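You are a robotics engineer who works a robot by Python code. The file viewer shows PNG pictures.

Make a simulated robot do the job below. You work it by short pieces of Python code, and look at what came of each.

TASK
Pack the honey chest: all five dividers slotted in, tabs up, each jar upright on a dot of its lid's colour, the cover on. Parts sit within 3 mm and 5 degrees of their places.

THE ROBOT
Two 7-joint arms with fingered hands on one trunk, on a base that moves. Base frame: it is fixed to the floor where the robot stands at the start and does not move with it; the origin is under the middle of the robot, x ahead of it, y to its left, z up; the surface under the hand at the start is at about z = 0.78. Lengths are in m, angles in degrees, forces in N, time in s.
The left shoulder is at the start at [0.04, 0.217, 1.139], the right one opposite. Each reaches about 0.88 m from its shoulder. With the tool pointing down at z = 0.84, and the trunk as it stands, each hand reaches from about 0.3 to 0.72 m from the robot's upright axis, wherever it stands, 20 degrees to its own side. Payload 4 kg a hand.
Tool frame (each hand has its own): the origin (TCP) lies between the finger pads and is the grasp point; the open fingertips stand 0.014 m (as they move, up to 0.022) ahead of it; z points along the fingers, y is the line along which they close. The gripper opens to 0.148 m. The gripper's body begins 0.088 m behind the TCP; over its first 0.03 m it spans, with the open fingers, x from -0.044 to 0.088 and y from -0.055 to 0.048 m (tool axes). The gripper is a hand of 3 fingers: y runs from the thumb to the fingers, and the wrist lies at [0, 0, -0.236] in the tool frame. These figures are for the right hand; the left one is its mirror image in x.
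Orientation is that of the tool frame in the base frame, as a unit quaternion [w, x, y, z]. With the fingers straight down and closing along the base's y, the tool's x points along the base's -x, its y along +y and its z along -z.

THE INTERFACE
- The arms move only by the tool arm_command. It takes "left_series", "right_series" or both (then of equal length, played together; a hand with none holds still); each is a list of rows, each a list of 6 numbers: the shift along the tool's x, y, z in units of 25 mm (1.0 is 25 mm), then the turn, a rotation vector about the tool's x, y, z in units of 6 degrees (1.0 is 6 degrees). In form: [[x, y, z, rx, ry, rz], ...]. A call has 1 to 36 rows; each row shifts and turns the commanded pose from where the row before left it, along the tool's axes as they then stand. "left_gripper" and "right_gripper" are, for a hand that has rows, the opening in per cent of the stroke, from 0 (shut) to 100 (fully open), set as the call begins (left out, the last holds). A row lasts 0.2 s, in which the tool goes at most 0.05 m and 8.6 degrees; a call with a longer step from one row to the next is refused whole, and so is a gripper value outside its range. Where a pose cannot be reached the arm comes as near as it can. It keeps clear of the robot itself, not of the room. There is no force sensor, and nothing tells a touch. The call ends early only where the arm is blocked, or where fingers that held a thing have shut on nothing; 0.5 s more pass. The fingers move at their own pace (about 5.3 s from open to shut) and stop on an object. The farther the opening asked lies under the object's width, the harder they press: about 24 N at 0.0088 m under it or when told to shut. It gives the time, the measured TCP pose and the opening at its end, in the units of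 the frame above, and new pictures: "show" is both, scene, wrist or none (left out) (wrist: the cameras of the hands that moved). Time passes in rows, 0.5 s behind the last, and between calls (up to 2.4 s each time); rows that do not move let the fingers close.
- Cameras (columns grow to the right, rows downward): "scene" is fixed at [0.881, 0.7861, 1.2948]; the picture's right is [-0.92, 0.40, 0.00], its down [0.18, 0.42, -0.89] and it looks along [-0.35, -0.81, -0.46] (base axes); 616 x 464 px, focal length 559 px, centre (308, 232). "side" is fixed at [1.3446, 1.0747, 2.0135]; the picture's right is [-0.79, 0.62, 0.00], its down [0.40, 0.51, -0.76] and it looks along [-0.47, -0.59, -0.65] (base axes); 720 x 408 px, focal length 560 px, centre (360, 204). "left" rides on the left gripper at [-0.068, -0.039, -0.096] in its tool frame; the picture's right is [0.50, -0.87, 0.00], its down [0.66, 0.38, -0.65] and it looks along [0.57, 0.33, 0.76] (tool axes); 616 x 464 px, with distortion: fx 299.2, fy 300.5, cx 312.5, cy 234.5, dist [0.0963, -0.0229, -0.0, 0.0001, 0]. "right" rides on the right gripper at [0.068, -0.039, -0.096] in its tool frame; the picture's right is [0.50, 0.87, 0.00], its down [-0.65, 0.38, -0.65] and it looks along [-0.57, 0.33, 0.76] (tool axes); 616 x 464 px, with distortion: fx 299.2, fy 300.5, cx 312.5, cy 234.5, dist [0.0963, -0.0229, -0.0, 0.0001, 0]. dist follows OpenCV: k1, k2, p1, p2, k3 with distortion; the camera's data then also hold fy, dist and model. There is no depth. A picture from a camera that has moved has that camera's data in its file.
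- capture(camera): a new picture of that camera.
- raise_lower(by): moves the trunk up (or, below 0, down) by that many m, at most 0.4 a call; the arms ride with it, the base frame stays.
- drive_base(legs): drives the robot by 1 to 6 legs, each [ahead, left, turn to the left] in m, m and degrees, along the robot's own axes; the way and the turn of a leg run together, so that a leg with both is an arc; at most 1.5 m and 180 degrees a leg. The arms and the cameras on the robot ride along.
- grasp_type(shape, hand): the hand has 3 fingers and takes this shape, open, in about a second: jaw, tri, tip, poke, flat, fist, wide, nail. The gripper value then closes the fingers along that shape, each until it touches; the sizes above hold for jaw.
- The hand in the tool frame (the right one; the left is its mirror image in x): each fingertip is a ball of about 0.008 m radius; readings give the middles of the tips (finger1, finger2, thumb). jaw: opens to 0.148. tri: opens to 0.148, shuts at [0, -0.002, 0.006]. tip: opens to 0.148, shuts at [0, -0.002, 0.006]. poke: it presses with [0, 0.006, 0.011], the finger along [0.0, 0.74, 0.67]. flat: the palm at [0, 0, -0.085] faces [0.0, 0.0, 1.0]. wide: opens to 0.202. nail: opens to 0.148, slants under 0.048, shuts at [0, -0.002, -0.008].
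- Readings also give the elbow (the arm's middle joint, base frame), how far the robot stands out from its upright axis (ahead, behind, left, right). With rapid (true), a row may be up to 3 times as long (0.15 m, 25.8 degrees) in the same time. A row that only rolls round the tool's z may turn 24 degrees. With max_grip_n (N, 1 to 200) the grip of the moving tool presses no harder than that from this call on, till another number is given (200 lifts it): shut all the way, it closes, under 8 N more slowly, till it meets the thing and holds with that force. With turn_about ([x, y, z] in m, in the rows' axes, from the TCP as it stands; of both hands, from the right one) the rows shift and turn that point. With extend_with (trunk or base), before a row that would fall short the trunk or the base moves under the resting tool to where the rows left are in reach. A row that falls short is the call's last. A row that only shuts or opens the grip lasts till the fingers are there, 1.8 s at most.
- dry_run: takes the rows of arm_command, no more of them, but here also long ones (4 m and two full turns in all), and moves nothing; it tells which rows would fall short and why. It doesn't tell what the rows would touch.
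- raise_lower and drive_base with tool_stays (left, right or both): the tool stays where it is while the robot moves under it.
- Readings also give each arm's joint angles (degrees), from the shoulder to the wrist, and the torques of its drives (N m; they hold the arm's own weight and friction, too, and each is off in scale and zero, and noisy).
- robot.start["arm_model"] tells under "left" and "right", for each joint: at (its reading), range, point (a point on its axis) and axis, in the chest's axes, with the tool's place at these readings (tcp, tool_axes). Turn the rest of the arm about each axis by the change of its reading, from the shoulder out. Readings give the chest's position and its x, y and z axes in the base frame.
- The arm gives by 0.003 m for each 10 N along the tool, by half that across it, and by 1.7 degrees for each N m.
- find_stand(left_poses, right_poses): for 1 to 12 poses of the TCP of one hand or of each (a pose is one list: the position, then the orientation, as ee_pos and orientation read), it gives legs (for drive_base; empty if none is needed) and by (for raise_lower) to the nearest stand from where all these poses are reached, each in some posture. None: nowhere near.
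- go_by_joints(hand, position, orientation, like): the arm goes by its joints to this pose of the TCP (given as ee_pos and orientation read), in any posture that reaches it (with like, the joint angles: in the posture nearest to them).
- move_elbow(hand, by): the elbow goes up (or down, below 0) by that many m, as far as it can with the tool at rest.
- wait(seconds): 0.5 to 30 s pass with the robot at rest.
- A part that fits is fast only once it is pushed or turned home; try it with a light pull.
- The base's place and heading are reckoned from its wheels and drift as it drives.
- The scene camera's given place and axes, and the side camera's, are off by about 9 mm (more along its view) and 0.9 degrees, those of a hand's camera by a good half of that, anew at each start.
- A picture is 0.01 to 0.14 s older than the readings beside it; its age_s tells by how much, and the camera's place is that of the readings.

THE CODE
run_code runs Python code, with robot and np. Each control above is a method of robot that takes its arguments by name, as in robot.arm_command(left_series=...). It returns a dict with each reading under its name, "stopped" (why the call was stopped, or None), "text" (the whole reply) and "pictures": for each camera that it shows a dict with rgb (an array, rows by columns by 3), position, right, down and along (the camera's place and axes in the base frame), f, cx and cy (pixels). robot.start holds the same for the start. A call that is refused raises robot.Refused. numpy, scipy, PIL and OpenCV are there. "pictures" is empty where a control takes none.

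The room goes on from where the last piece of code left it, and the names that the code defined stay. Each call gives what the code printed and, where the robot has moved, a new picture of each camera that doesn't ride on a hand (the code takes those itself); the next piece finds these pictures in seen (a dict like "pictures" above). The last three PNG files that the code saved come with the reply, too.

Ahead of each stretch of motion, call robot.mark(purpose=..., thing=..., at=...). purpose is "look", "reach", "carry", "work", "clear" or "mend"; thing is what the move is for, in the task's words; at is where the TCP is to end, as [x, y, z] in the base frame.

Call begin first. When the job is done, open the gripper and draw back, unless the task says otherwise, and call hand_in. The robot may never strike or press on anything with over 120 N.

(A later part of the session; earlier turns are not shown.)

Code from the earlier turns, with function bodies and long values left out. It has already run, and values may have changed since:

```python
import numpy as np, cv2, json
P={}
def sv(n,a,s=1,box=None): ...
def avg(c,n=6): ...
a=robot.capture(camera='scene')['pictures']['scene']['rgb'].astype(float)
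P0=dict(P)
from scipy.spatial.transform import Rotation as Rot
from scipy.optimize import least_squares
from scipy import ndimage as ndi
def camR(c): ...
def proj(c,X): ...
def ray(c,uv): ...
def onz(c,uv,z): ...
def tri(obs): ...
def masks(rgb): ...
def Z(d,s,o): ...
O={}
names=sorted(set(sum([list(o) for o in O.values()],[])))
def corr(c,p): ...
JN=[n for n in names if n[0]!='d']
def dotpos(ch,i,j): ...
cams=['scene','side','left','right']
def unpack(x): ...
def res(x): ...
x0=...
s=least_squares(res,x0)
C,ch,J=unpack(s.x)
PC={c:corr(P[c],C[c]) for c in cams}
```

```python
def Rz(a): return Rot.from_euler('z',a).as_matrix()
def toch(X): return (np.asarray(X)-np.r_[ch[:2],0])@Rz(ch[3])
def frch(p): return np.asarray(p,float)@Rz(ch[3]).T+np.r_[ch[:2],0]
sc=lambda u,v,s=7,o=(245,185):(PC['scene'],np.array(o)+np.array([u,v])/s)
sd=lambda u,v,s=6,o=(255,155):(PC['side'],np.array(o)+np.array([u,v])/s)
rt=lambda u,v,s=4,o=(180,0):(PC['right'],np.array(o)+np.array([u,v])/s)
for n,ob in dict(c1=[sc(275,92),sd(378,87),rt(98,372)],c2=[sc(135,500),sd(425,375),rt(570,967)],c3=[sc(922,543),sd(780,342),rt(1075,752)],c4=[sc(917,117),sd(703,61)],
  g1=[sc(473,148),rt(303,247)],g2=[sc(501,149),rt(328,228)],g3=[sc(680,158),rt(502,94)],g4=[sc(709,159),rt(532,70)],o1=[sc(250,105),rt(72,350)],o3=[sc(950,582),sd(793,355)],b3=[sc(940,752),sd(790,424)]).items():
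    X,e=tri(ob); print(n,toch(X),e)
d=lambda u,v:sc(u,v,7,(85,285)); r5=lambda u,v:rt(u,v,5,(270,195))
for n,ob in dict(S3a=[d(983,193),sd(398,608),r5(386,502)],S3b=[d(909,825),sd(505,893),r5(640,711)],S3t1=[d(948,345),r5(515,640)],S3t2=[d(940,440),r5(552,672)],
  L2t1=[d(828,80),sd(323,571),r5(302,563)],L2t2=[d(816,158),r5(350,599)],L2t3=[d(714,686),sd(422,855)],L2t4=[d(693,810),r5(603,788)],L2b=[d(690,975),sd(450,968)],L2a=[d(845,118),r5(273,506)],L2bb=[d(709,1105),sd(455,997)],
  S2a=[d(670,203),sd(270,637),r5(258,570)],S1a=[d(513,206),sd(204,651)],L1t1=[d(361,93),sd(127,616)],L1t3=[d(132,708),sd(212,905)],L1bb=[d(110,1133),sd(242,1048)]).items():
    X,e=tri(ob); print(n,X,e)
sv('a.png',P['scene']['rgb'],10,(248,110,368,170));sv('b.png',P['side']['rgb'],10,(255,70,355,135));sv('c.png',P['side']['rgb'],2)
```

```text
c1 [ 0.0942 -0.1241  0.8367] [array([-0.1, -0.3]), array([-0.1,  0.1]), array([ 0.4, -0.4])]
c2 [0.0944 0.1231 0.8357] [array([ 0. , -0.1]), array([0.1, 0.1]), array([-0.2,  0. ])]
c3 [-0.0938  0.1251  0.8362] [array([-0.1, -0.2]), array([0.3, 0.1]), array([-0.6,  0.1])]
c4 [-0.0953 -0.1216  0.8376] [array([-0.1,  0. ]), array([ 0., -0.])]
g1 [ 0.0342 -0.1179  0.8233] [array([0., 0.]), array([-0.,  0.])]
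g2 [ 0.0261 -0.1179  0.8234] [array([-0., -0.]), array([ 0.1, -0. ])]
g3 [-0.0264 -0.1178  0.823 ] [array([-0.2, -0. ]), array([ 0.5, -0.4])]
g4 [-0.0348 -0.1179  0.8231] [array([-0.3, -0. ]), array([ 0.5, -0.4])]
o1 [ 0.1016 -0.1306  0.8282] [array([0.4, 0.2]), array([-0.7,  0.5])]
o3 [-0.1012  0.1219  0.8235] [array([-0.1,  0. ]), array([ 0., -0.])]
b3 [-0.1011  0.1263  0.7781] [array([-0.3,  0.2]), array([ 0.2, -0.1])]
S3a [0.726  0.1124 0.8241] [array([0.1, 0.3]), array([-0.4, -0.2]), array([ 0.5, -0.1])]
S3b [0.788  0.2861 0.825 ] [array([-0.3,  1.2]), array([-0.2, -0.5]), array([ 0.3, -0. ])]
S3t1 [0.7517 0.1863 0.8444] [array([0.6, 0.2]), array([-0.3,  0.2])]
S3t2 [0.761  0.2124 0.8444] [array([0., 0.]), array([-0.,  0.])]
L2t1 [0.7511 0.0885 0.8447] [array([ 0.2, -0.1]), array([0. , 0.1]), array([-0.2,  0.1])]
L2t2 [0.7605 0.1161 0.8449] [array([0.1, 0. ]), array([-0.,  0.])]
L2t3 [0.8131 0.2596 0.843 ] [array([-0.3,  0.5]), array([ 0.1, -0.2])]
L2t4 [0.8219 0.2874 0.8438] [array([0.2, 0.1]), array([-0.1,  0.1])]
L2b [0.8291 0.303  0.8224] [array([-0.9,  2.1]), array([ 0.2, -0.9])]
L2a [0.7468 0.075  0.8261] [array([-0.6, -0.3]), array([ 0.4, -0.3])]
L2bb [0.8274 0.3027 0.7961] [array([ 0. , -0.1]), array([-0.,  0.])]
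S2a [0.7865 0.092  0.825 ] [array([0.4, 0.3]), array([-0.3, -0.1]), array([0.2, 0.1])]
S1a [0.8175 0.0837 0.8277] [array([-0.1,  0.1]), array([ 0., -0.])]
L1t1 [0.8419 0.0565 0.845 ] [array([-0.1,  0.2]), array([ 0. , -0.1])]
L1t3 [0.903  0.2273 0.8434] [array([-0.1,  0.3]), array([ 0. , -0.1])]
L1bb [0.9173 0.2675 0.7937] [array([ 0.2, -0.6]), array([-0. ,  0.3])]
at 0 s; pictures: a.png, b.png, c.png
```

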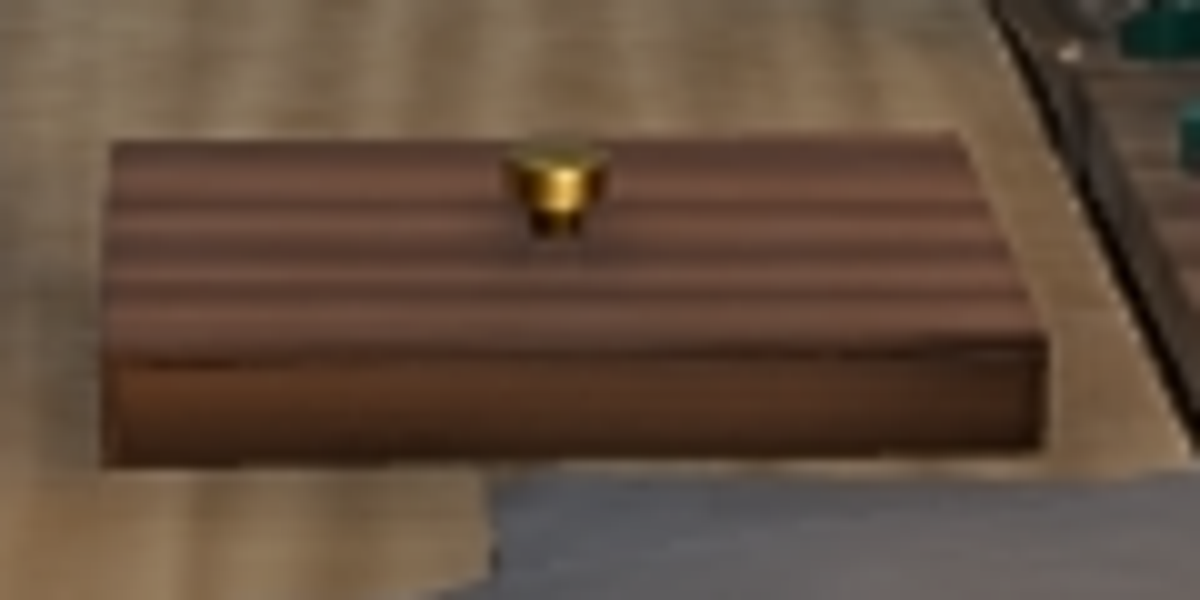

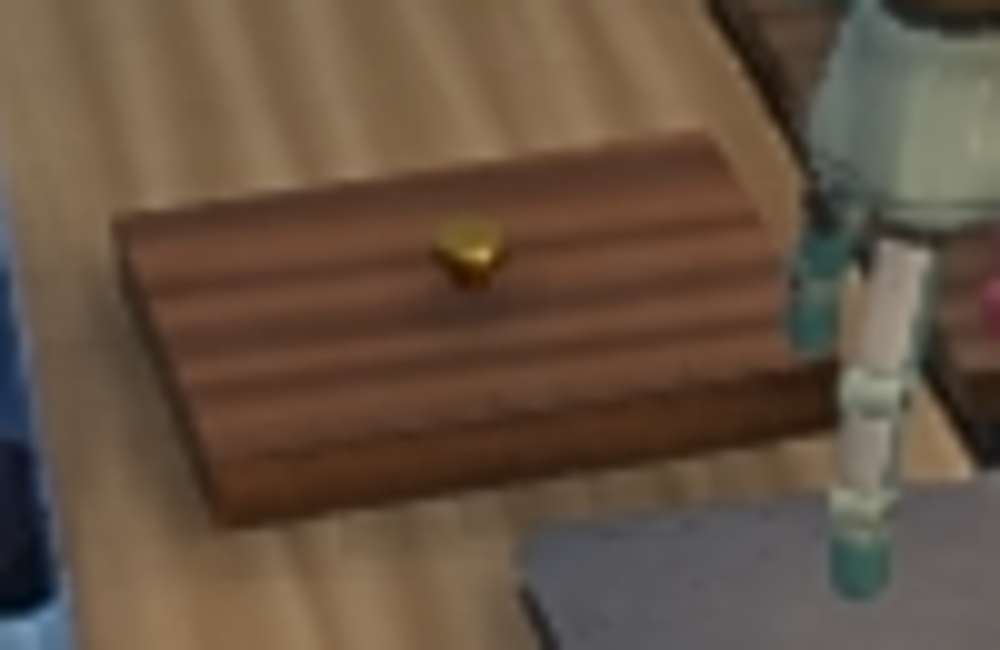

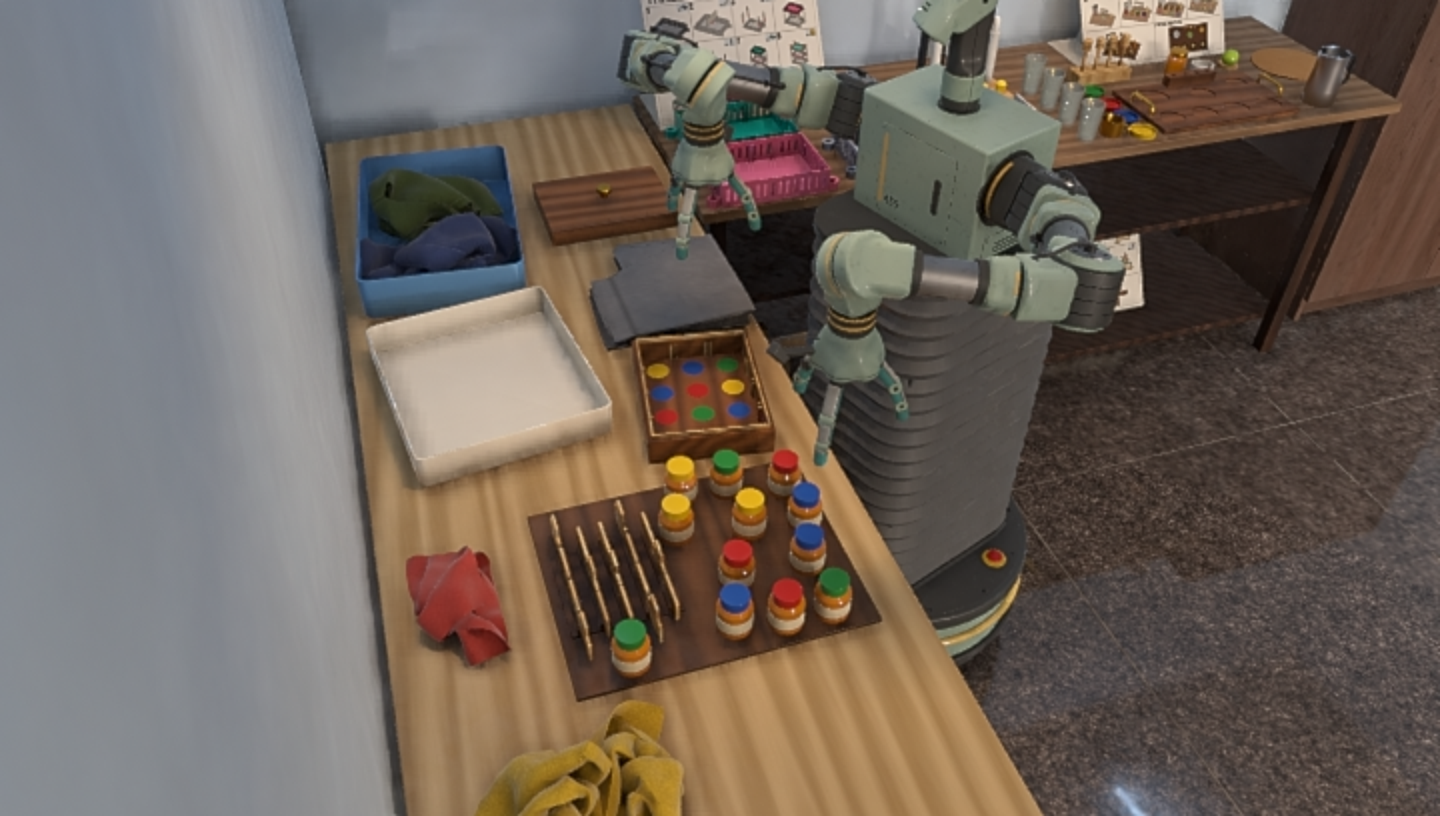

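```python
a=lambda u,v:sc(u,v,10,(248,110)); b=lambda u,v:sd(u,v,10,(255,70))
for n,ob in dict(k=[a(556,152),b(468,236)],c1=[a(110,143),b(110,217)],c2=[a(958,133),b(705,127)],c3=[a(102,355),b(213,462)],c3b=[a(102,468),b(220,532)]).items():
    X,e=tri(ob); print(n,X,e)
print('c4',onz(*a(1047,337),.814))
for uv in [(1040,816),(800,400),(632,103),(327,143),(405,816)]: print('table',onz(PC['side'],np.array(uv)/2,.78))
for uv in [(528,518),(880,622),(577,700)]: print('mat',onz(PC['side'],np.array(uv)/2,.782))
def qof(yaw,tilt=None):
    R=Rot.from_euler('z',yaw,degrees=True)*Rot.from_quat([0,1,0,0])
    q=R.as_quat(); return [q[3],q[0],q[1],q[2]]
for yaw in [70,-110]:
    poses=[[.877,.155,.84]+qof(yaw),[.877,.155,.93]+qof(yaw),[.51,-.082,.82]+qof(yaw-9),[.51,-.082,.93]+qof(yaw-9)]
    print(yaw,robot.find_stand(left_poses=poses)['text']); print(robot.find_stand(right_poses=poses)['text'])
```

```text
k [ 0.2693 -0.6803  0.8428] [array([-0.2,  0.1]), array([ 0.1, -0.1])]
c1 [ 0.3582 -0.8219  0.8177] [array([-0.2,  0.2]), array([ 0.2, -0.1])]
c2 [ 0.1105 -0.7372  0.8161] [array([-0.2,  0.1]), array([ 0.2, -0.1])]
c3 [ 0.4244 -0.632   0.816 ] [array([-0.,  0.]), array([ 0., -0.])]
c3b [ 0.4259 -0.63    0.7846] [array([ 0.1, -0.1]), array([-0.1,  0.1])]
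c4 [ 0.1743 -0.5518  0.814 ]
table [0.6114 0.7715 0.78  ]
table [0.3393 0.0229 0.78  ]
table [-0.0678 -1.0739  0.78  ]
table [ 0.6095 -1.3212  0.78  ]
table [1.2079 0.314  0.78  ]
mat [ 0.8471 -0.0155  0.782 ]
mat [0.5623 0.4481 0.782 ]
mat [0.9613 0.302  0.782 ]
70 legs: [[0.15, 0.225, 0.0], [0.0, 0.0, -90.0]]
by: 0.0
legs: [[0.15, 0.225, 0.0], [0.0, 0.0, 60.0]]
by: 0.0
-110 legs: [[0.15, 0.225, 0.0], [0.0, 0.0, -90.0]]
by: 0.0
legs: [[0.15, 0.225, 0.0], [0.0, 0.0, 60.0]]
by: 0.0
at 0 s; pictures: scene, side
```

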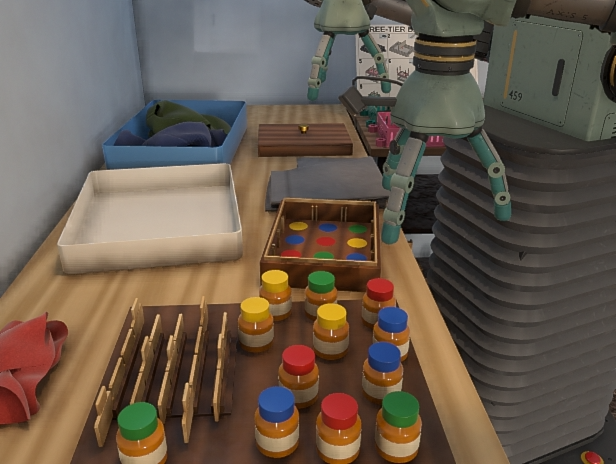

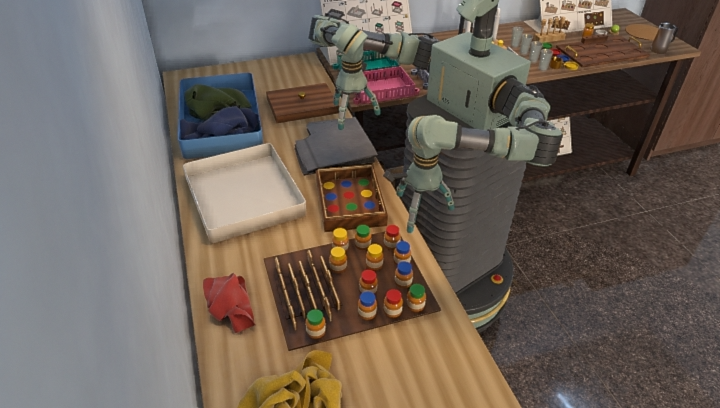

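```python
LOG=[]; VIEWS=[]
def q2R(q): return Rot.from_quat([q[1],q[2],q[3],q[0]])
def Ryaw(y): return Rot.from_euler('z',y,degrees=True)*Rot.from_quat([0,1,0,0])
def yawof(R):
    e=(R*Rot.from_quat([0,1,0,0]).inv()).as_euler('ZYX',degrees=True); return e
def st(r,h='left'):
    global last
    last=r; LOG.append({k:v for k,v in r.items() if k!='pictures'})
    print(h,'t',r['time'],'pos',np.array(r[h+'_ee_pos']),'ypr',np.round(yawof(q2R(r[h+'_orientation'])),2),'w',r[h+'_width'],'q',r[h+'_joint angles'],'stopped',r['stopped'])
th=np.radians(-65); chord=np.array([.089,.2016])-np.array(robot.start['robot x, y, heading'][:2])
tw=Rz(-th/2)[:2,:2]@chord*(th/2)/np.sin(th/2); print(tw)
robot.mark(purpose='reach',thing='long divider',at=[.591,-.153,1.044])
r=robot.drive_base(legs=[[float(tw[0]),float(tw[1]),-65.0]]); st(r); print(r['text'])
P1={c:avg(c,4) for c in cams}
sv('a.png',P1['left']['rgb'],2)
```

```text
[-0.0317  0.2282]
left t 3.5 pos [ 0.5977 -0.1505  1.0444] ypr [-64.52   0.16   0.04] w 0.1481 q [112.5, 45.3, -100.3, 85.2, -115.7, 119.8, -91.4] stopped None
time: 3.5
left_ee_pos: [0.5977, -0.1505, 1.0444]
left_orientation: [-0.001, 0.534, 0.846, 0.001]
left_width: 0.1481
left_shape: jaw
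left_fingertips: [[-0.0715, 0.0416, 0.0059], [0.0706, 0.0405, 0.0056], [-0.0002, -0.0819, 0.0055]]
left_joint angles: [112.5, 45.3, -100.3, 85.2, -115.7, 119.8, -91.4]
left_joint torques: [17.26, -3.19, 7.21, -2.08, -0.26, -0.1, 0.24]
left_elbow: [0.6331, 0.1242, 1.2382]
right_ee_pos: [0.1594, -0.246, 1.0815]
right_orientation: [-0.001, 0.533, 0.846, 0.0]
right_width: 0.1478
right_shape: jaw
right_fingertips: [[0.0715, 0.0413, 0.0059], [-0.0701, 0.0412, 0.0059], [-0.0004, -0.082, 0.0059]]
right_joint angles: [106.9, 32.6, -78.5, 107.4, -118.3, 132.4, 120.2]
right_joint torques: [19.18, -3.09, 5.73, -3.38, -0.32, 0.03, -0.2]
right_elbow: [-0.108, -0.2805, 1.2399]
trunk travel left (down, up): [-0.31, 0.196]
robot x, y, heading: [0.0913, 0.2021, -64.6]
stands out: [0.63, 0.276, 0.528, 0.456]
chest position: [0.0964, 0.1959, 1.1388]
chest axes: [[0.4304, -0.9026, -0.0048], [0.9026, 0.4304, 0.0], [0.002, -0.0043, 1.0]]
at 3 s; pictures: scene, side, a.png
```

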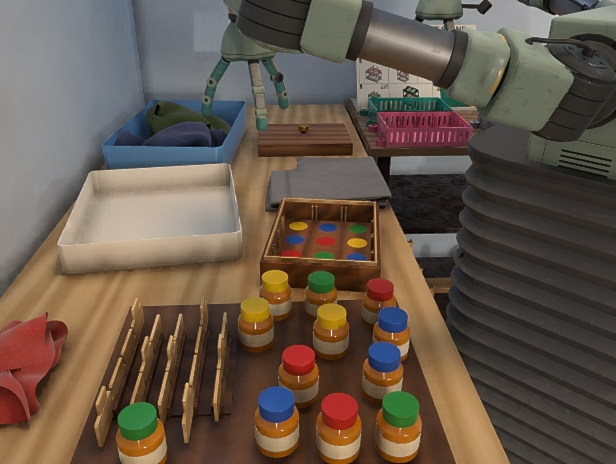

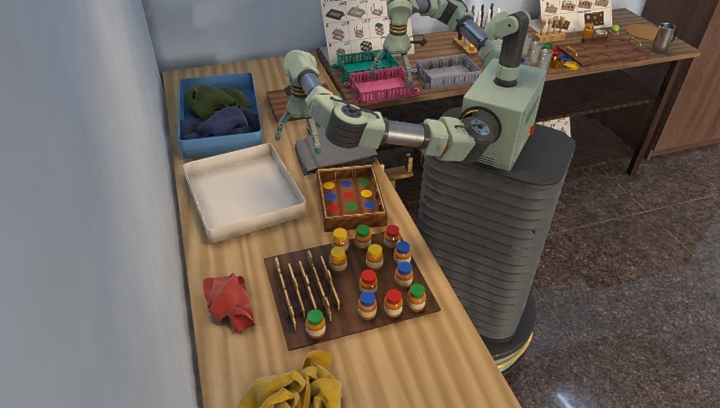

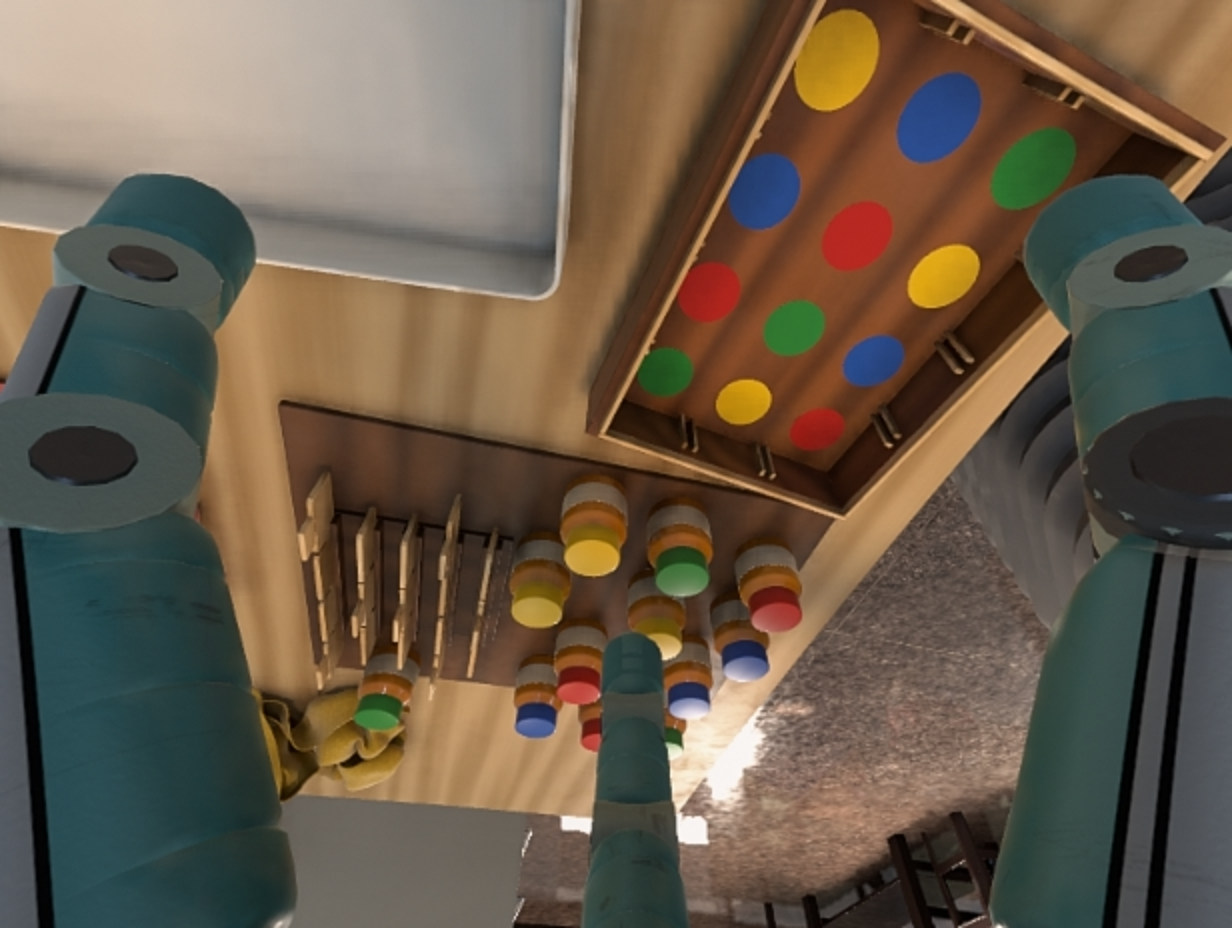

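```python
def samp(img,uv):
    uv=np.asarray(uv); sh=uv.shape[:-1]; co=[uv[...,1].ravel()-.5,uv[...,0].ravel()-.5]
    return np.stack([ndi.map_coordinates(img[...,k].astype(float),co,order=1,cval=np.nan) for k in range(3)],-1).reshape(sh+(3,))
def colok(rgb,k):
    rgb=np.nan_to_num(rgb); hsv=cv2.cvtColor(np.clip(rgb,0,255).astype(np.uint8).reshape(-1,1,3),cv2.COLOR_RGB2HSV).astype(int)[:,0];h,s,v=hsv.T
    return {'R':((h<4)|(h>170))&(s>110)&(v>60),'G':(h>48)&(h<78)&(s>70)&(v>45),'B':(h>104)&(h<125)&(s>70)&(v>50),'Y':(h>19)&(h<32)&(s>150)&(v>80)}[k].reshape(rgb.shape[:-1])
def fitcirc(c,X,r,col,free=True,w0=6,n=72):
    X=np.array(X,float); r0=r; an=np.linspace(0,2*np.pi,n,endpoint=False); E=np.stack([np.cos(an),np.sin(an),0*an],1)
    if (X-c['position'])@c['along']<.03: return None
    for w in (w0,3,2):
        p=proj(c,X+r*E); t=np.roll(p,-1,0)-np.roll(p,1,0); N=np.stack([t[:,1],-t[:,0]],1); N/=np.linalg.norm(N,axis=1)[:,None]
        if (N*(p-p.mean(0))).sum()<0: N=-N
        s=np.arange(-w-1,w+1.01,.25); pr=samp(c['rgb'],p[:,None]+s[None,:,None]*N[:,None])
        g=np.linalg.norm(ndi.gaussian_filter1d(pr,2.5,axis=1,order=1),axis=2); ok=~np.isnan(g).any(1); g=np.nan_to_num(g)
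        ins=colok(pr,col); ins=np.concatenate([np.repeat(ins[:,:1],7,1),ins[:,:-7]],1)
        k=np.argmax((g*ins)[:,3:-3],1)+3; I=np.arange(n); g0,g1,g2=g[I,k-1],g[I,k],g[I,k+1]
        ok&=(g1>1.2)&(g1>=g0)&(g1>=g2)&ins[I,k]
        so=s[k]+.25*.5*(g0-g2)/(g0-2*g1+g2-1e-9); q=(p+so[:,None]*N)[ok]
        if ok.sum()<n*.3: return None
        W=onz(c,q,X[2])[:,:2]; px=np.linalg.norm(X-c['position'])/c['f']
        f=lambda z:np.r_[(np.linalg.norm(W-z[:2],axis=1)-(z[2] if free and w<w0 else r0))/px,(z[2]-r0)/.002]
        o=least_squares(f,np.r_[X[:2],r],loss='cauchy',f_scale=.3 if w<w0 else 1,x_scale=.001); X[:2]=o.x[:2]; r=o.x[2]
    inl=np.abs(o.fun[:-1])<.5
    return dict(X=X,r=r,uv=proj(c,X),cov=inl.sum()/n,pts=q[inl])
DC=['GBY','YRB','BGR','RYG']
for nm,c in [('L1',corr(P1['left'],C['left'])),('R0',PC['right']),('S',PC['scene']),('L0',PC['left'])]:
    for i in range(4):
        for j in range(3):
            X=dotpos(ch,i,j); f=fitcirc(c,X,.018,DC[i][j])
            if f: print(nm,i,j,(f['X']-X)[:2]*1000,round(f['r']*1000,2),round(f['cov'],2))
    for n in J:
        f=fitcirc(c,J[n],.019,n[0],w0=4)
        if f: print(nm,n,(f['X']-J[n])[:2]*1000,round(f['r']*1000,2),round(f['cov'],2))
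sv('a.png',P1['left']['rgb'],8,(135,220,275,375));sv('b.png',P1['left']['rgb'],7,(440,0,616,100))
```

```text
L1 0 0 [8.5573 4.9428] 18.9 1.0
L1 0 1 [9.1014 5.5703] 18.93 1.0
L1 0 2 [9.5779 6.2883] 19.01 0.96
L1 1 0 [7.9064 5.513 ] 19.05 1.0
L1 1 1 [8.4389 6.1973] 18.95 1.0
L1 1 2 [9.0772 6.8388] 18.97 0.89
L1 2 0 [7.2088 6.0791] 18.94 1.0
L1 2 1 [7.7234 6.828 ] 18.87 1.0
L1 2 2 [8.2049 7.6281] 18.97 0.89
L1 3 0 [6.5981 6.6453] 18.93 1.0
L1 3 1 [7.0669 7.4905] 19.09 1.0
L1 3 2 [7.6816 8.1142] 18.86 0.9
L1 B3 [ 3.7864 13.7429] 19.61 0.9
L1 G1 [5.4778 9.8717] 19.8 0.75
L1 G3 [ 5.1187 15.7956] 19.7 0.85
L1 R1 [3.0811 7.8773] 19.51 0.6
L1 R2 [ 4.1339 13.3218] 19.65 0.9
L1 Y1 [ 6.2998 10.8916] 19.99 0.97
L1 Y2 [ 5.7892 12.3186] 19.94 0.96
R0 0 0 [0.4995 0.3775] 18.76 0.85
R0 0 1 [0.5831 0.2675] 18.82 1.0
R0 0 2 [0.5739 0.3663] 19.07 1.0
R0 1 0 [0.6704 0.375 ] 19.14 1.0
R0 1 1 [0.507  0.3653] 18.81 1.0
R0 1 2 [0.7045 0.2033] 18.99 1.0
R0 2 0 [0.5506 0.445 ] 19.01 1.0
R0 2 1 [0.3981 0.445 ] 18.59 1.0
R0 2 2 [0.5038 0.3222] 19.07 1.0
R0 3 0 [0.5202 0.5421] 18.93 1.0
R0 3 1 [0.6036 0.4235] 19.26 1.0
R0 3 2 [0.7476 0.0935] 18.67 1.0
R0 B1 [0.8038 1.8097] 20.01 1.0
R0 B2 [0.7198 1.7216] 19.94 0.94
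R0 B3 [1.1516 1.3002] 19.5 0.89
R0 G1 [1.0666 0.7998] 19.99 0.97
R0 G2 [0.6465 0.9198] 19.12 0.36
R0 G3 [0.0358 1.4182] 19.48 0.83
R0 R1 [0.131  0.6728] 19.94 0.94
R0 R2 [1.5483 2.5401] 20.03 0.83
R0 R3 [0.9879 1.6922] 19.48 0.61
R0 Y1 [1.3353 0.9351] 20.34 0.99
R0 Y2 [1.11   1.2553] 20.32 0.93
R0 Y3 [1.3254 1.7167] 20.26 1.0
S 0 0 [-0.4406  0.4033] 18.25 0.99
S 0 1 [-0.0469 -0.1315] 18.44 0.93
S 0 2 [-0.3872 -0.6958] 19.34 0.99
S 1 0 [0.0954 0.2228] 19.35 0.96
S 1 1 [0.086  0.1308] 18.61 1.0
S 1 2 [ 0.2095 -0.8715] 18.89 0.92
S 2 0 [-0.6633 -1.0447] 17.97 0.6
S 2 1 [-0.2539 -0.2457] 17.88 0.6
S 2 2 [-0.1593 -2.0667] 17.86 0.54
S B1 [0.3798 0.2635] 19.99 0.75
S B2 [-0.2205 -0.5653] 19.94 0.72
S B3 [0.0596 0.0339] 19.98 0.82
S G1 [-0.484  -0.9564] 20.4 0.9
S G2 [-0.3827  0.0955] 19.99 0.72
S G3 [ 0.0539 -0.4899] 20.04 0.9
S R1 [-0.8267 -0.7916] 19.95 0.86
S R2 [0.5049 0.9386] 20.03 0.89
S R3 [0.1072 0.1902] 19.95 0.86
S Y1 [-0.4879 -0.9828] 20.33 0.97
S Y2 [-0.2209 -0.5622] 20.05 0.99
S Y3 [-0.0435  0.0119] 20.16 0.96
L0 B1 [-0.9715  0.8643] 19.86 0.74
L0 B2 [-0.7128  0.5939] 20.39 0.78
L0 G2 [-1.0424  1.3196] 19.77 0.88
L0 R1 [-1.5921  0.2211] 19.86 0.72
at 3 s; pictures: a.png, b.png
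```

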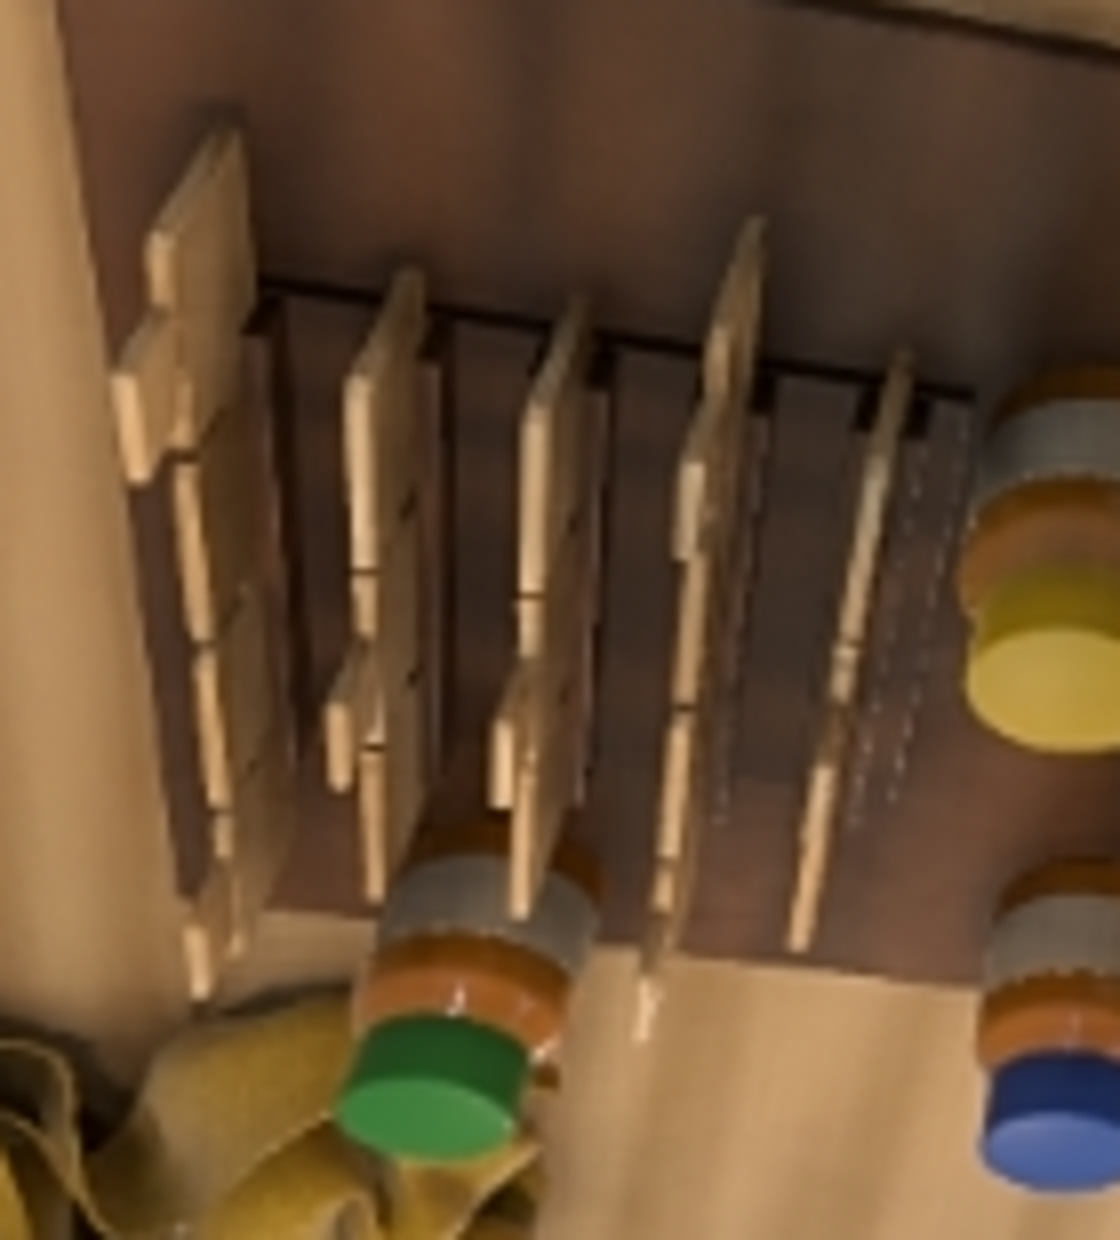

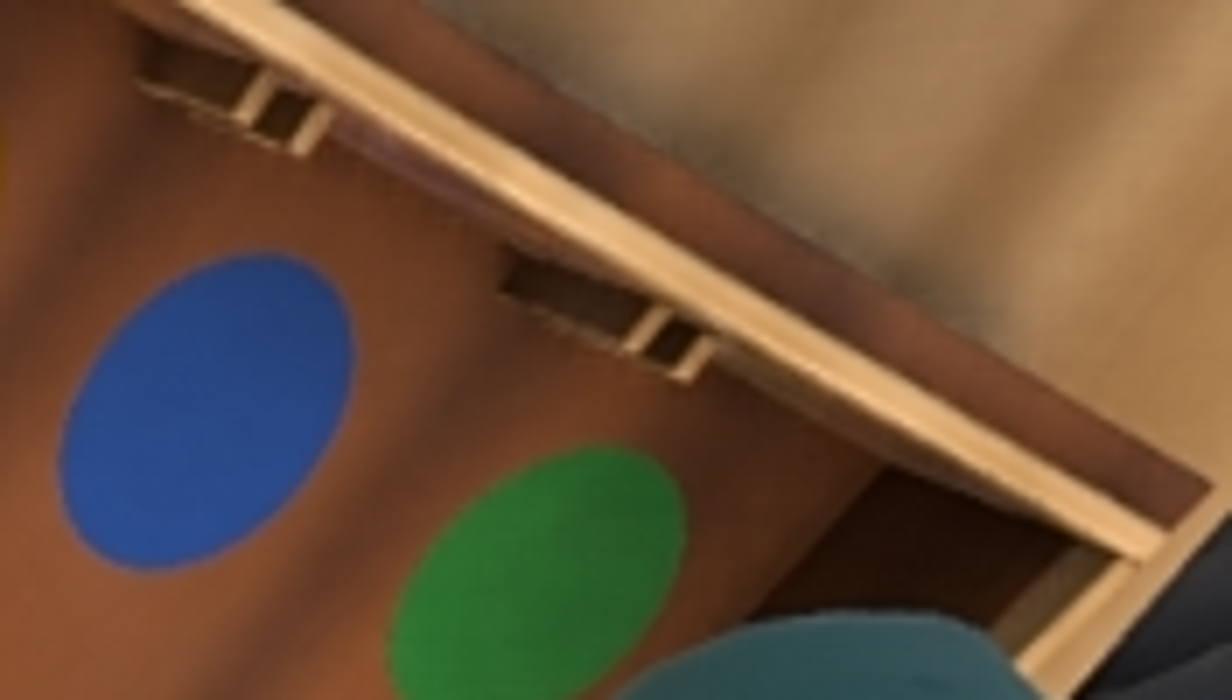

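```python
# ---- calibration over all views
STD={0:np.zeros(3),1:np.zeros(3)}; CAL=dict(C); CH=np.array(ch[:5]); ZL=J['B1'][2]; JP={n:J[n][:2].copy() for n in J}; PIV=np.array([.5,0,0.])
def toW(X,s,STD_=None): t=(STD_ or STD)[s]; return (np.asarray(X)-PIV)@Rz(t[2]).T+PIV+np.r_[t[:2],0]
def frW(X,s): t=STD[s]; return (np.asarray(X)-PIV-np.r_[t[:2],0])@Rz(t[2])+PIV
def camW(v,CAL_=None,STD_=None,e=None):
    c=corr(v['pic'],(CAL_ or CAL)[v['cam']])
    if v['cam'] in('left','right'):
        e=v.get('e',np.zeros(6)) if e is None else e
        R=Rot.from_rotvec(e[3:]).as_matrix(); T=Rz((STD_ or STD)[v['s']][2])@R
        c['position']=toW(v['tcp']+R@(c['position']-v['tcp'])+e[:3],v['s'],STD_)
        for k in('right','down','along'): c[k]=T@c[k]
    return c
def dotW(i,j,CH_=None): c=CH if CH_ is None else CH_; return dotpos(np.r_[c,c[4]],i,j)
def toch(X): return (np.asarray(X)-np.r_[CH[:2],0])@Rz(CH[3])
def frch(p): return np.asarray(p,float)@Rz(CH[3]).T+np.r_[CH[:2],0]
GONE=set(); FILLED=set()
def detect(v,w0=5,mincov=.6,show=False):
    c=camW(v); v['obs']={}
    for i in range(4):
        for j in range(3):
            if (i,j) in FILLED: continue
            f=fitcirc(c,dotW(i,j),.019,DC[i][j],w0=w0)
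            if f and f['cov']>mincov and abs(f['r']-.019)<.001: v['obs']['d%d%d'%(i,j)]=(f['uv'],.15 if f['cov']>.85 else .4)
            if f and show: print(i,j,(f['X']-dotW(i,j))[:2]*1000,round(f['r']*1000,2),round(f['cov'],2))
    for n in JP:
        if n in GONE: continue
        f=fitcirc(c,np.r_[JP[n],ZL],.02,n[0],w0=min(w0,4))
        if f and f['cov']>mincov and abs(f['r']-.02)<.001: v['obs'][n]=(f['uv'],.25 if f['cov']>.7 else .5)
        if f and show: print(n,(f['X'][:2]-JP[n])*1000,round(f['r']*1000,2),round(f['cov'],2))
def BA(show=True):
    global CAL,STD,CH,ZL,JP
    hv=[v for v in VIEWS if v['cam'] in('left','right')]; ss=[s for s in STD if s]
    x0=np.concatenate([CAL[c] for c in cams]+[CH,[ZL]]+[JP[n] for n in JN]+[STD[s] for s in ss]+[v.get('e',np.zeros(6)) for v in hv])
    def un(x):
        k=54+3*len(ss)
        return {c:x[6*i:6*i+6] for i,c in enumerate(cams)},x[24:29],x[29],{n:x[30+2*i:32+2*i] for i,n in enumerate(JN)},{0:np.zeros(3),**{s:x[54+3*i:57+3*i] for i,s in enumerate(ss)}},{id(v):x[k+6*i:k+6*i+6] for i,v in enumerate(hv)}
    def rs(x):
        ca,ch_,zl,jp,sd_,E=un(x); r=[]
        for v in VIEWS:
            if not v['obs']: continue
            c=camW(v,ca,sd_,E.get(id(v)))
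            X=np.array([np.r_[jp[n],zl] if n in jp else dotW(int(n[1]),int(n[2]),ch_) for n in v['obs']])
            d=(proj(c,X)-np.array([o[0] for o in v['obs'].values()])); v['res']=d
            d=(d/np.array([o[1] for o in v['obs'].values()])[:,None]).ravel(); r.append(d/(1+(d/2)**2)**.25)
        for c in cams:
            k=1 if c in('scene','side') else .55; r+=[ca[c][:3]/(.006*k),ca[c][3:]/(.01*k)]
        for s in ss: r.append(sd_[s]/[.015,.015,.02])
        for e in E.values(): r+=[e[:3]/.0004,e[3:]/.0015]
        r.append([(ch_[4]-.061)/.0003])
        return np.concatenate(r)
    o=least_squares(rs,x0,x_scale=.001,max_nfev=15); rs(o.x); CAL,CH,ZL,JP,STD,E=un(o.x)
    for v in hv: v['e']=E[id(v)]
    if show:
        sg=np.sqrt(np.diag(np.linalg.inv(o.jac.T@o.jac)))
        print('left cal',CAL['left']*1000,'+-',sg[12:18]*1000); print('CH',CH,'ZL',ZL,'sig z',sg[26]*1000,STD)
        for v in VIEWS: print(v['cam'],v['s'],len(v['obs']),round(float(np.sqrt(np.mean(v['res']**2))),2) if v['obs'] else None,np.round(v.get('e',np.zeros(6))*1000,1))
def mk(cam,pic,s,tcp=None): return dict(cam=cam,pic=pic,s=s,tcp=None if tcp is None else np.array(tcp),obs={})
VIEWS=[mk('scene',P0['scene'],0),mk('side',P0['side'],0),mk('left',P0['left'],0,robot.start['left_ee_pos']),mk('right',P0['right'],0,robot.start['right_ee_pos']),mk('left',P1['left'],1,last['left_ee_pos'])]
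STD[1]=np.array([-.0075,-.007,-.0125])
for it in range(2):
    for v in VIEWS: detect(v,w0=3 if v['cam']!='side' else 2,mincov=.65)
    BA(it==1)
# ---- motion helper
CMD={h:(np.array(last[h+'_ee_pos']),q2R(last[h+'_orientation'])) for h in('left','right')}
def rows_of(p,R,poses):
    rows=[]
    for p2,R2 in poses:
        rows.append([float(x) for x in np.r_[R.inv().apply(p2-p)/.025,np.degrees((R.inv()*R2).as_rotvec())/6]]); p,R=p2,R2
    return rows
def path(p,R,wps,blend=1.0):
    # wps: (pos,R,speed in m per row); corners and starts are smoothed in time
    T=[0];Pp=[np.array(p)];Rs=[R]
    for q,R2,v in wps:
        q=np.array(q,float); T.append(T[-1]+max(np.linalg.norm(q-Pp[-1])/v,np.degrees((Rs[-1].inv()*R2).magnitude())/8.2,.3)); Pp.append(q); Rs.append(R2)
    n=int(np.ceil(T[-1]+2*blend)); from scipy.spatial.transform import Slerp
    sl=Slerp(T,Rot.concatenate(Rs)); Pp=np.array(Pp); out=[]
    for t in np.linspace(-blend,T[-1]+blend,n+1)[1:]:
        tt=np.clip(t+np.linspace(-blend,blend,21),0,T[-1])
        out.append((np.array([np.interp(tt,T,Pp[:,k]).mean() for k in range(3)]),sl(tt).mean()))
    return out
def go(wps,h='left',grip=None,dry=False,blend=1.0,**kw):
    p,R=CMD[h]; ps=path(p,R,wps,blend); rows=rows_of(p,R,ps)
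    if dry: print(len(rows),robot.dry_run(**{h+'_series':rows})['text']); return
    a={h+'_series':rows}
    if grip is not None: a[h+'_gripper']=grip
    r=robot.arm_command(**a,**kw); CMD[h]=ps[-1]; st(r,h); dev(r,h); return r
def dev(r,h): print('   meas-cmd mm',np.round((np.array(r[h+'_ee_pos'])-CMD[h][0])*1000,1),'deg',np.round(np.degrees((q2R(r[h+'_orientation'])*CMD[h][1].inv()).as_rotvec()),2),'tq',r[h+'_joint torques'],'chest',r['chest position'])
def gripto(g,h='left',n=1,**kw):
    r=robot.arm_command(**{h+'_series':[[0]*6]*n,h+'_gripper':g},**kw); st(r,h); dev(r,h); return r
S=1
def look(h='left',add=True,w0=5,show=False,mincov=.6):
    v=mk(h,avg(h,4),S,last[h+'_ee_pos']); v['r']=LOG[-1]; v['cmd']=CMD[h]; detect(v,w0,mincov,show)
    if add and len(v['obs'])>=2: VIEWS.append(v)
    return v
go([([.74,.02,1.01],Ryaw(5),.03),([.883,.168,.90],Ryaw(70),.03),([.883,.168,.82],Ryaw(70),.03)],dry=True)
```

```text
left cal [-3.2265 -0.0089  1.009  -0.9967 -1.6175 -4.2896] +- [2.1208 2.147  2.1541 1.8536 2.6329 2.6864]
CH [ 0.4835 -0.0673  0.7886 -0.5022  0.061 ] ZL 0.8541441794334974 sig z 2.5419507420620926 {0: array([0., 0., 0.]), 1: array([-0.0061, -0.0048, -0.015 ])}
scene 0 18 0.08 [0. 0. 0. 0. 0. 0.]
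side 0 17 0.1 [0. 0. 0. 0. 0. 0.]
left 0 4 0.03 [ 0.   0.1  0.1  0.1 -0.1  0.3]
right 0 22 0.09 [-0.  -0.  -0.   0.1 -0.6 -0. ]
left 1 18 0.06 [-0.  -0.  -0.1  0.1 -0.1 -0.1]
22 every row is in reach
left fingertips at the last pose, as now bent (base frame): [[0.868, 0.249, 0.814], [0.82, 0.116, 0.814], [0.959, 0.14, 0.814]]
at 3 s; pictures: scene, side
```

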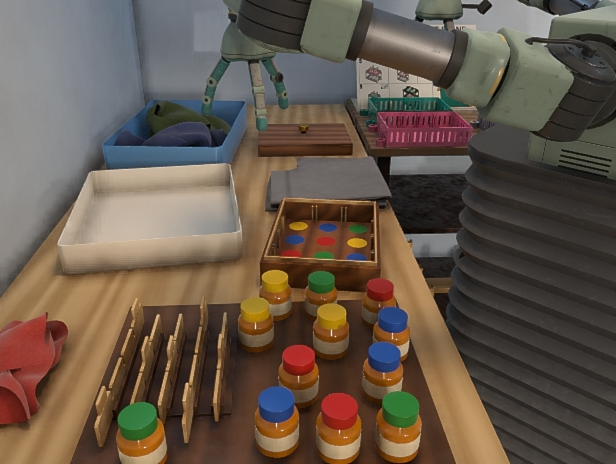

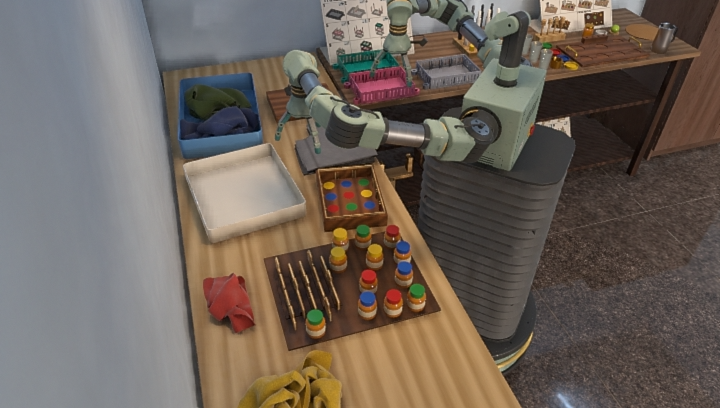

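```python
L1c=frW([.877,.156,.82],1); print(L1c)
robot.mark(purpose='reach',thing='long divider',at=[float(x) for x in L1c])
go([([.765,.035,.985],Ryaw(15),.03)],grip=65)
v2=look(show=True); BA()
sv('a.png',v2['pic']['rgb'],2)
```

```text
[0.8807 0.1665 0.82  ]
left t 7.2 pos [0.7633 0.0352 0.9862] ypr [14.93  0.21  0.14] w 0.0968 q [109.7, 74.5, -99.8, 86.6, -128.1, 123.4, -41.4] stopped None
   meas-cmd mm [-1.7  0.2  1.2] deg [ 0.08  0.24 -0.07] tq [11.4, -5.46, 7.21, -1.41, -0.24, -0.12, 0.28] chest [0.0976, 0.1967, 1.1391]
0 0 [-4.3775 -0.7697] 18.82 1.0
0 1 [-4.2012 -0.8781] 18.81 1.0
0 2 [-4.4106 -1.0667] 19.09 0.35
1 0 [-4.0931 -0.9536] 19.05 1.0
1 1 [-4.2085 -0.9183] 18.93 0.97
1 2 [-3.7834 -1.1838] 19.17 0.38
2 0 [-3.9707 -0.9069] 18.9 1.0
2 1 [-4.1799 -0.7942] 18.86 1.0
3 0 [-4.0014 -1.0619] 18.83 0.58
3 1 [-4.2089 -0.9489] 19.02 0.65
B1 [-3.6387 -1.301 ] 19.71 0.88
B2 [-3.687  -1.7181] 19.54 0.74
G1 [-3.7794 -0.6327] 19.81 0.81
R1 [-3.9777 -1.1433] 19.81 0.9
R2 [-3.4633 -0.8311] 19.78 0.39
Y1 [-3.7366 -0.4544] 19.84 0.97
Y2 [-3.6194 -0.501 ] 19.81 0.99
Y3 [-3.6032 -0.6688] 19.95 0.97
left cal [-1.8149 -1.5612 -0.7156 -0.991  -1.8275 -5.4842] +- [0.9857 1.6233 1.675  1.3887 2.1904 2.3889]
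CH [ 0.4854 -0.0689  0.7892 -0.5015  0.0609] ZL 0.8545642552949955 sig z 2.4436047005983874 {0: array([0., 0., 0.]), 1: array([-0.0027, -0.0039, -0.0154])}
scene 0 18 0.08 [0. 0. 0. 0. 0. 0.]
side 0 17 0.11 [0. 0. 0. 0. 0. 0.]
left 0 4 0.05 [-0.   0.1  0.1  0.3 -0.   0.2]
right 0 22 0.08 [ 0.  -0.  -0.   0.1 -0.6  0.1]
left 1 18 0.07 [-0.1 -0.  -0.1 -0.1  0.4  0.2]
left 1 14 0.06 [ 0.1  0.   0.   0.5 -0.  -0.1]
at 7 s; pictures: scene, side, a.png
```

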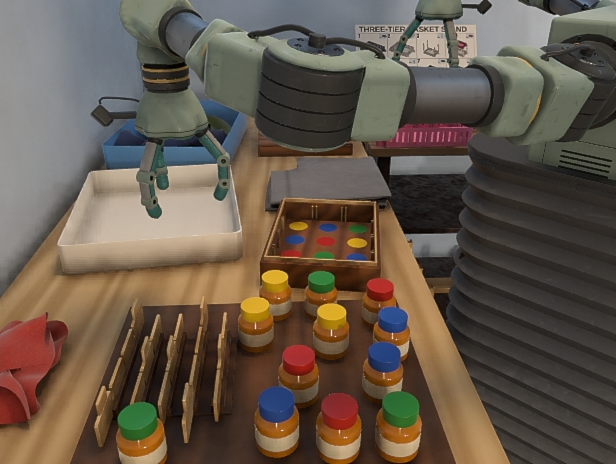

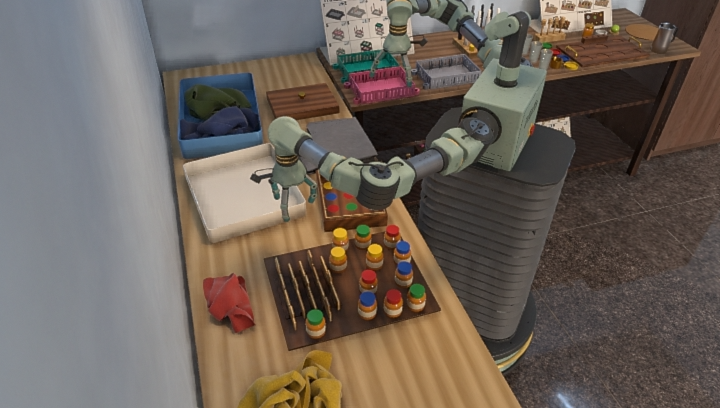

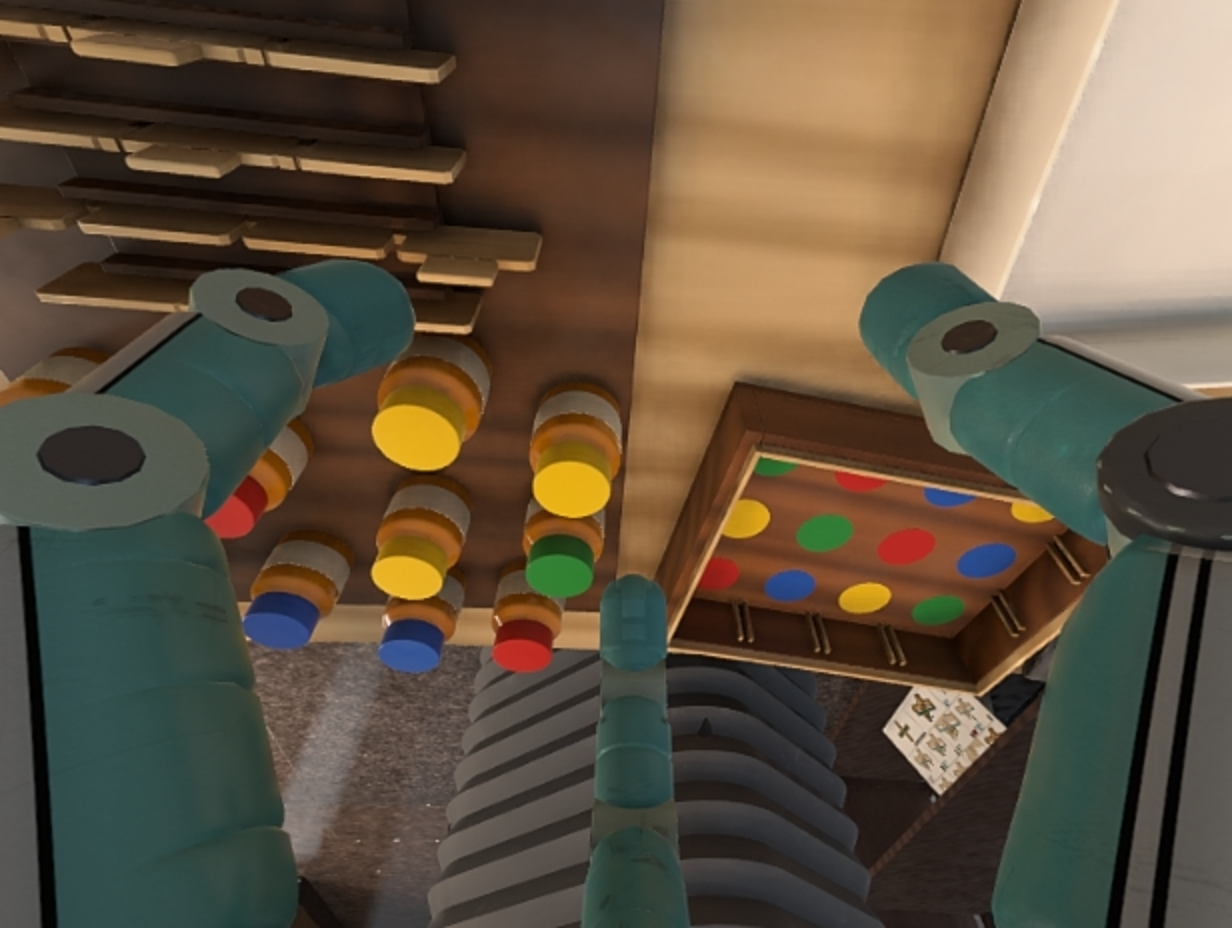

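```python
print(last['left_fingertips'])
def rect(c,o,e1,e2,r1,r2,res=.0002,grid=.01,gain=1.):
    a=np.arange(r1[0],r1[1],res)+res/2; b=np.arange(r2[1],r2[0],-res)-res/2
    X=np.array(o)+a[None,:,None]*np.array(e1)+b[:,None,None]*np.array(e2); uv=(proj(c,X)-.5).astype(np.float32)
    uv[((X-c['position'])@c['along'])/np.linalg.norm(X-c['position'],axis=-1)<.5]=-10
    im=cv2.remap(np.clip(c['rgb']*gain,0,255).astype(np.uint8),uv[...,0],uv[...,1],cv2.INTER_CUBIC)
    if grid:
        for x in np.arange(np.ceil(r1[0]/grid),r1[1]/grid)*grid:
            u=int((x-r1[0])/res); cv2.putText(im,'%d'%round(x*1000),(u-12,12),0,.38,(0,255,255),1)
            for y in np.arange(np.ceil(r2[0]/grid),r2[1]/grid)*grid: cv2.drawMarker(im,(u,int((r2[1]-y)/res)),(0,255,255),0,5,1)
        for y in np.arange(np.ceil(r2[0]/grid),r2[1]/grid)*grid: cv2.putText(im,'%d'%round(y*1000),(0,int((r2[1]-y)/res)+4),0,.38,(0,255,255),1)
    return im
TA=np.radians(-20); U=Rz(TA)[:,0]; V=Rz(TA)[:,1]; EZ=np.array([0,0,1.])
c2=camW(v2); c1=camW(VIEWS[4]); cs=camW(VIEWS[0]); cd=camW(VIEWS[1]); cr=camW(VIEWS[3])
sv('a.png',v2['pic']['rgb'],7,(100,10,290,180))
sv('b.png',np.vstack([rect(c,EZ*.826,V,U,(.31,.58),(.63,.785),.00022) for c in(c2,cs)]))
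```

```text
[[-0.0483, 0.0279, 0.0057], [0.0475, 0.0282, 0.0063], [-0.0002, -0.056, 0.0073]]
at 7 s; pictures: a.png, b.png
```

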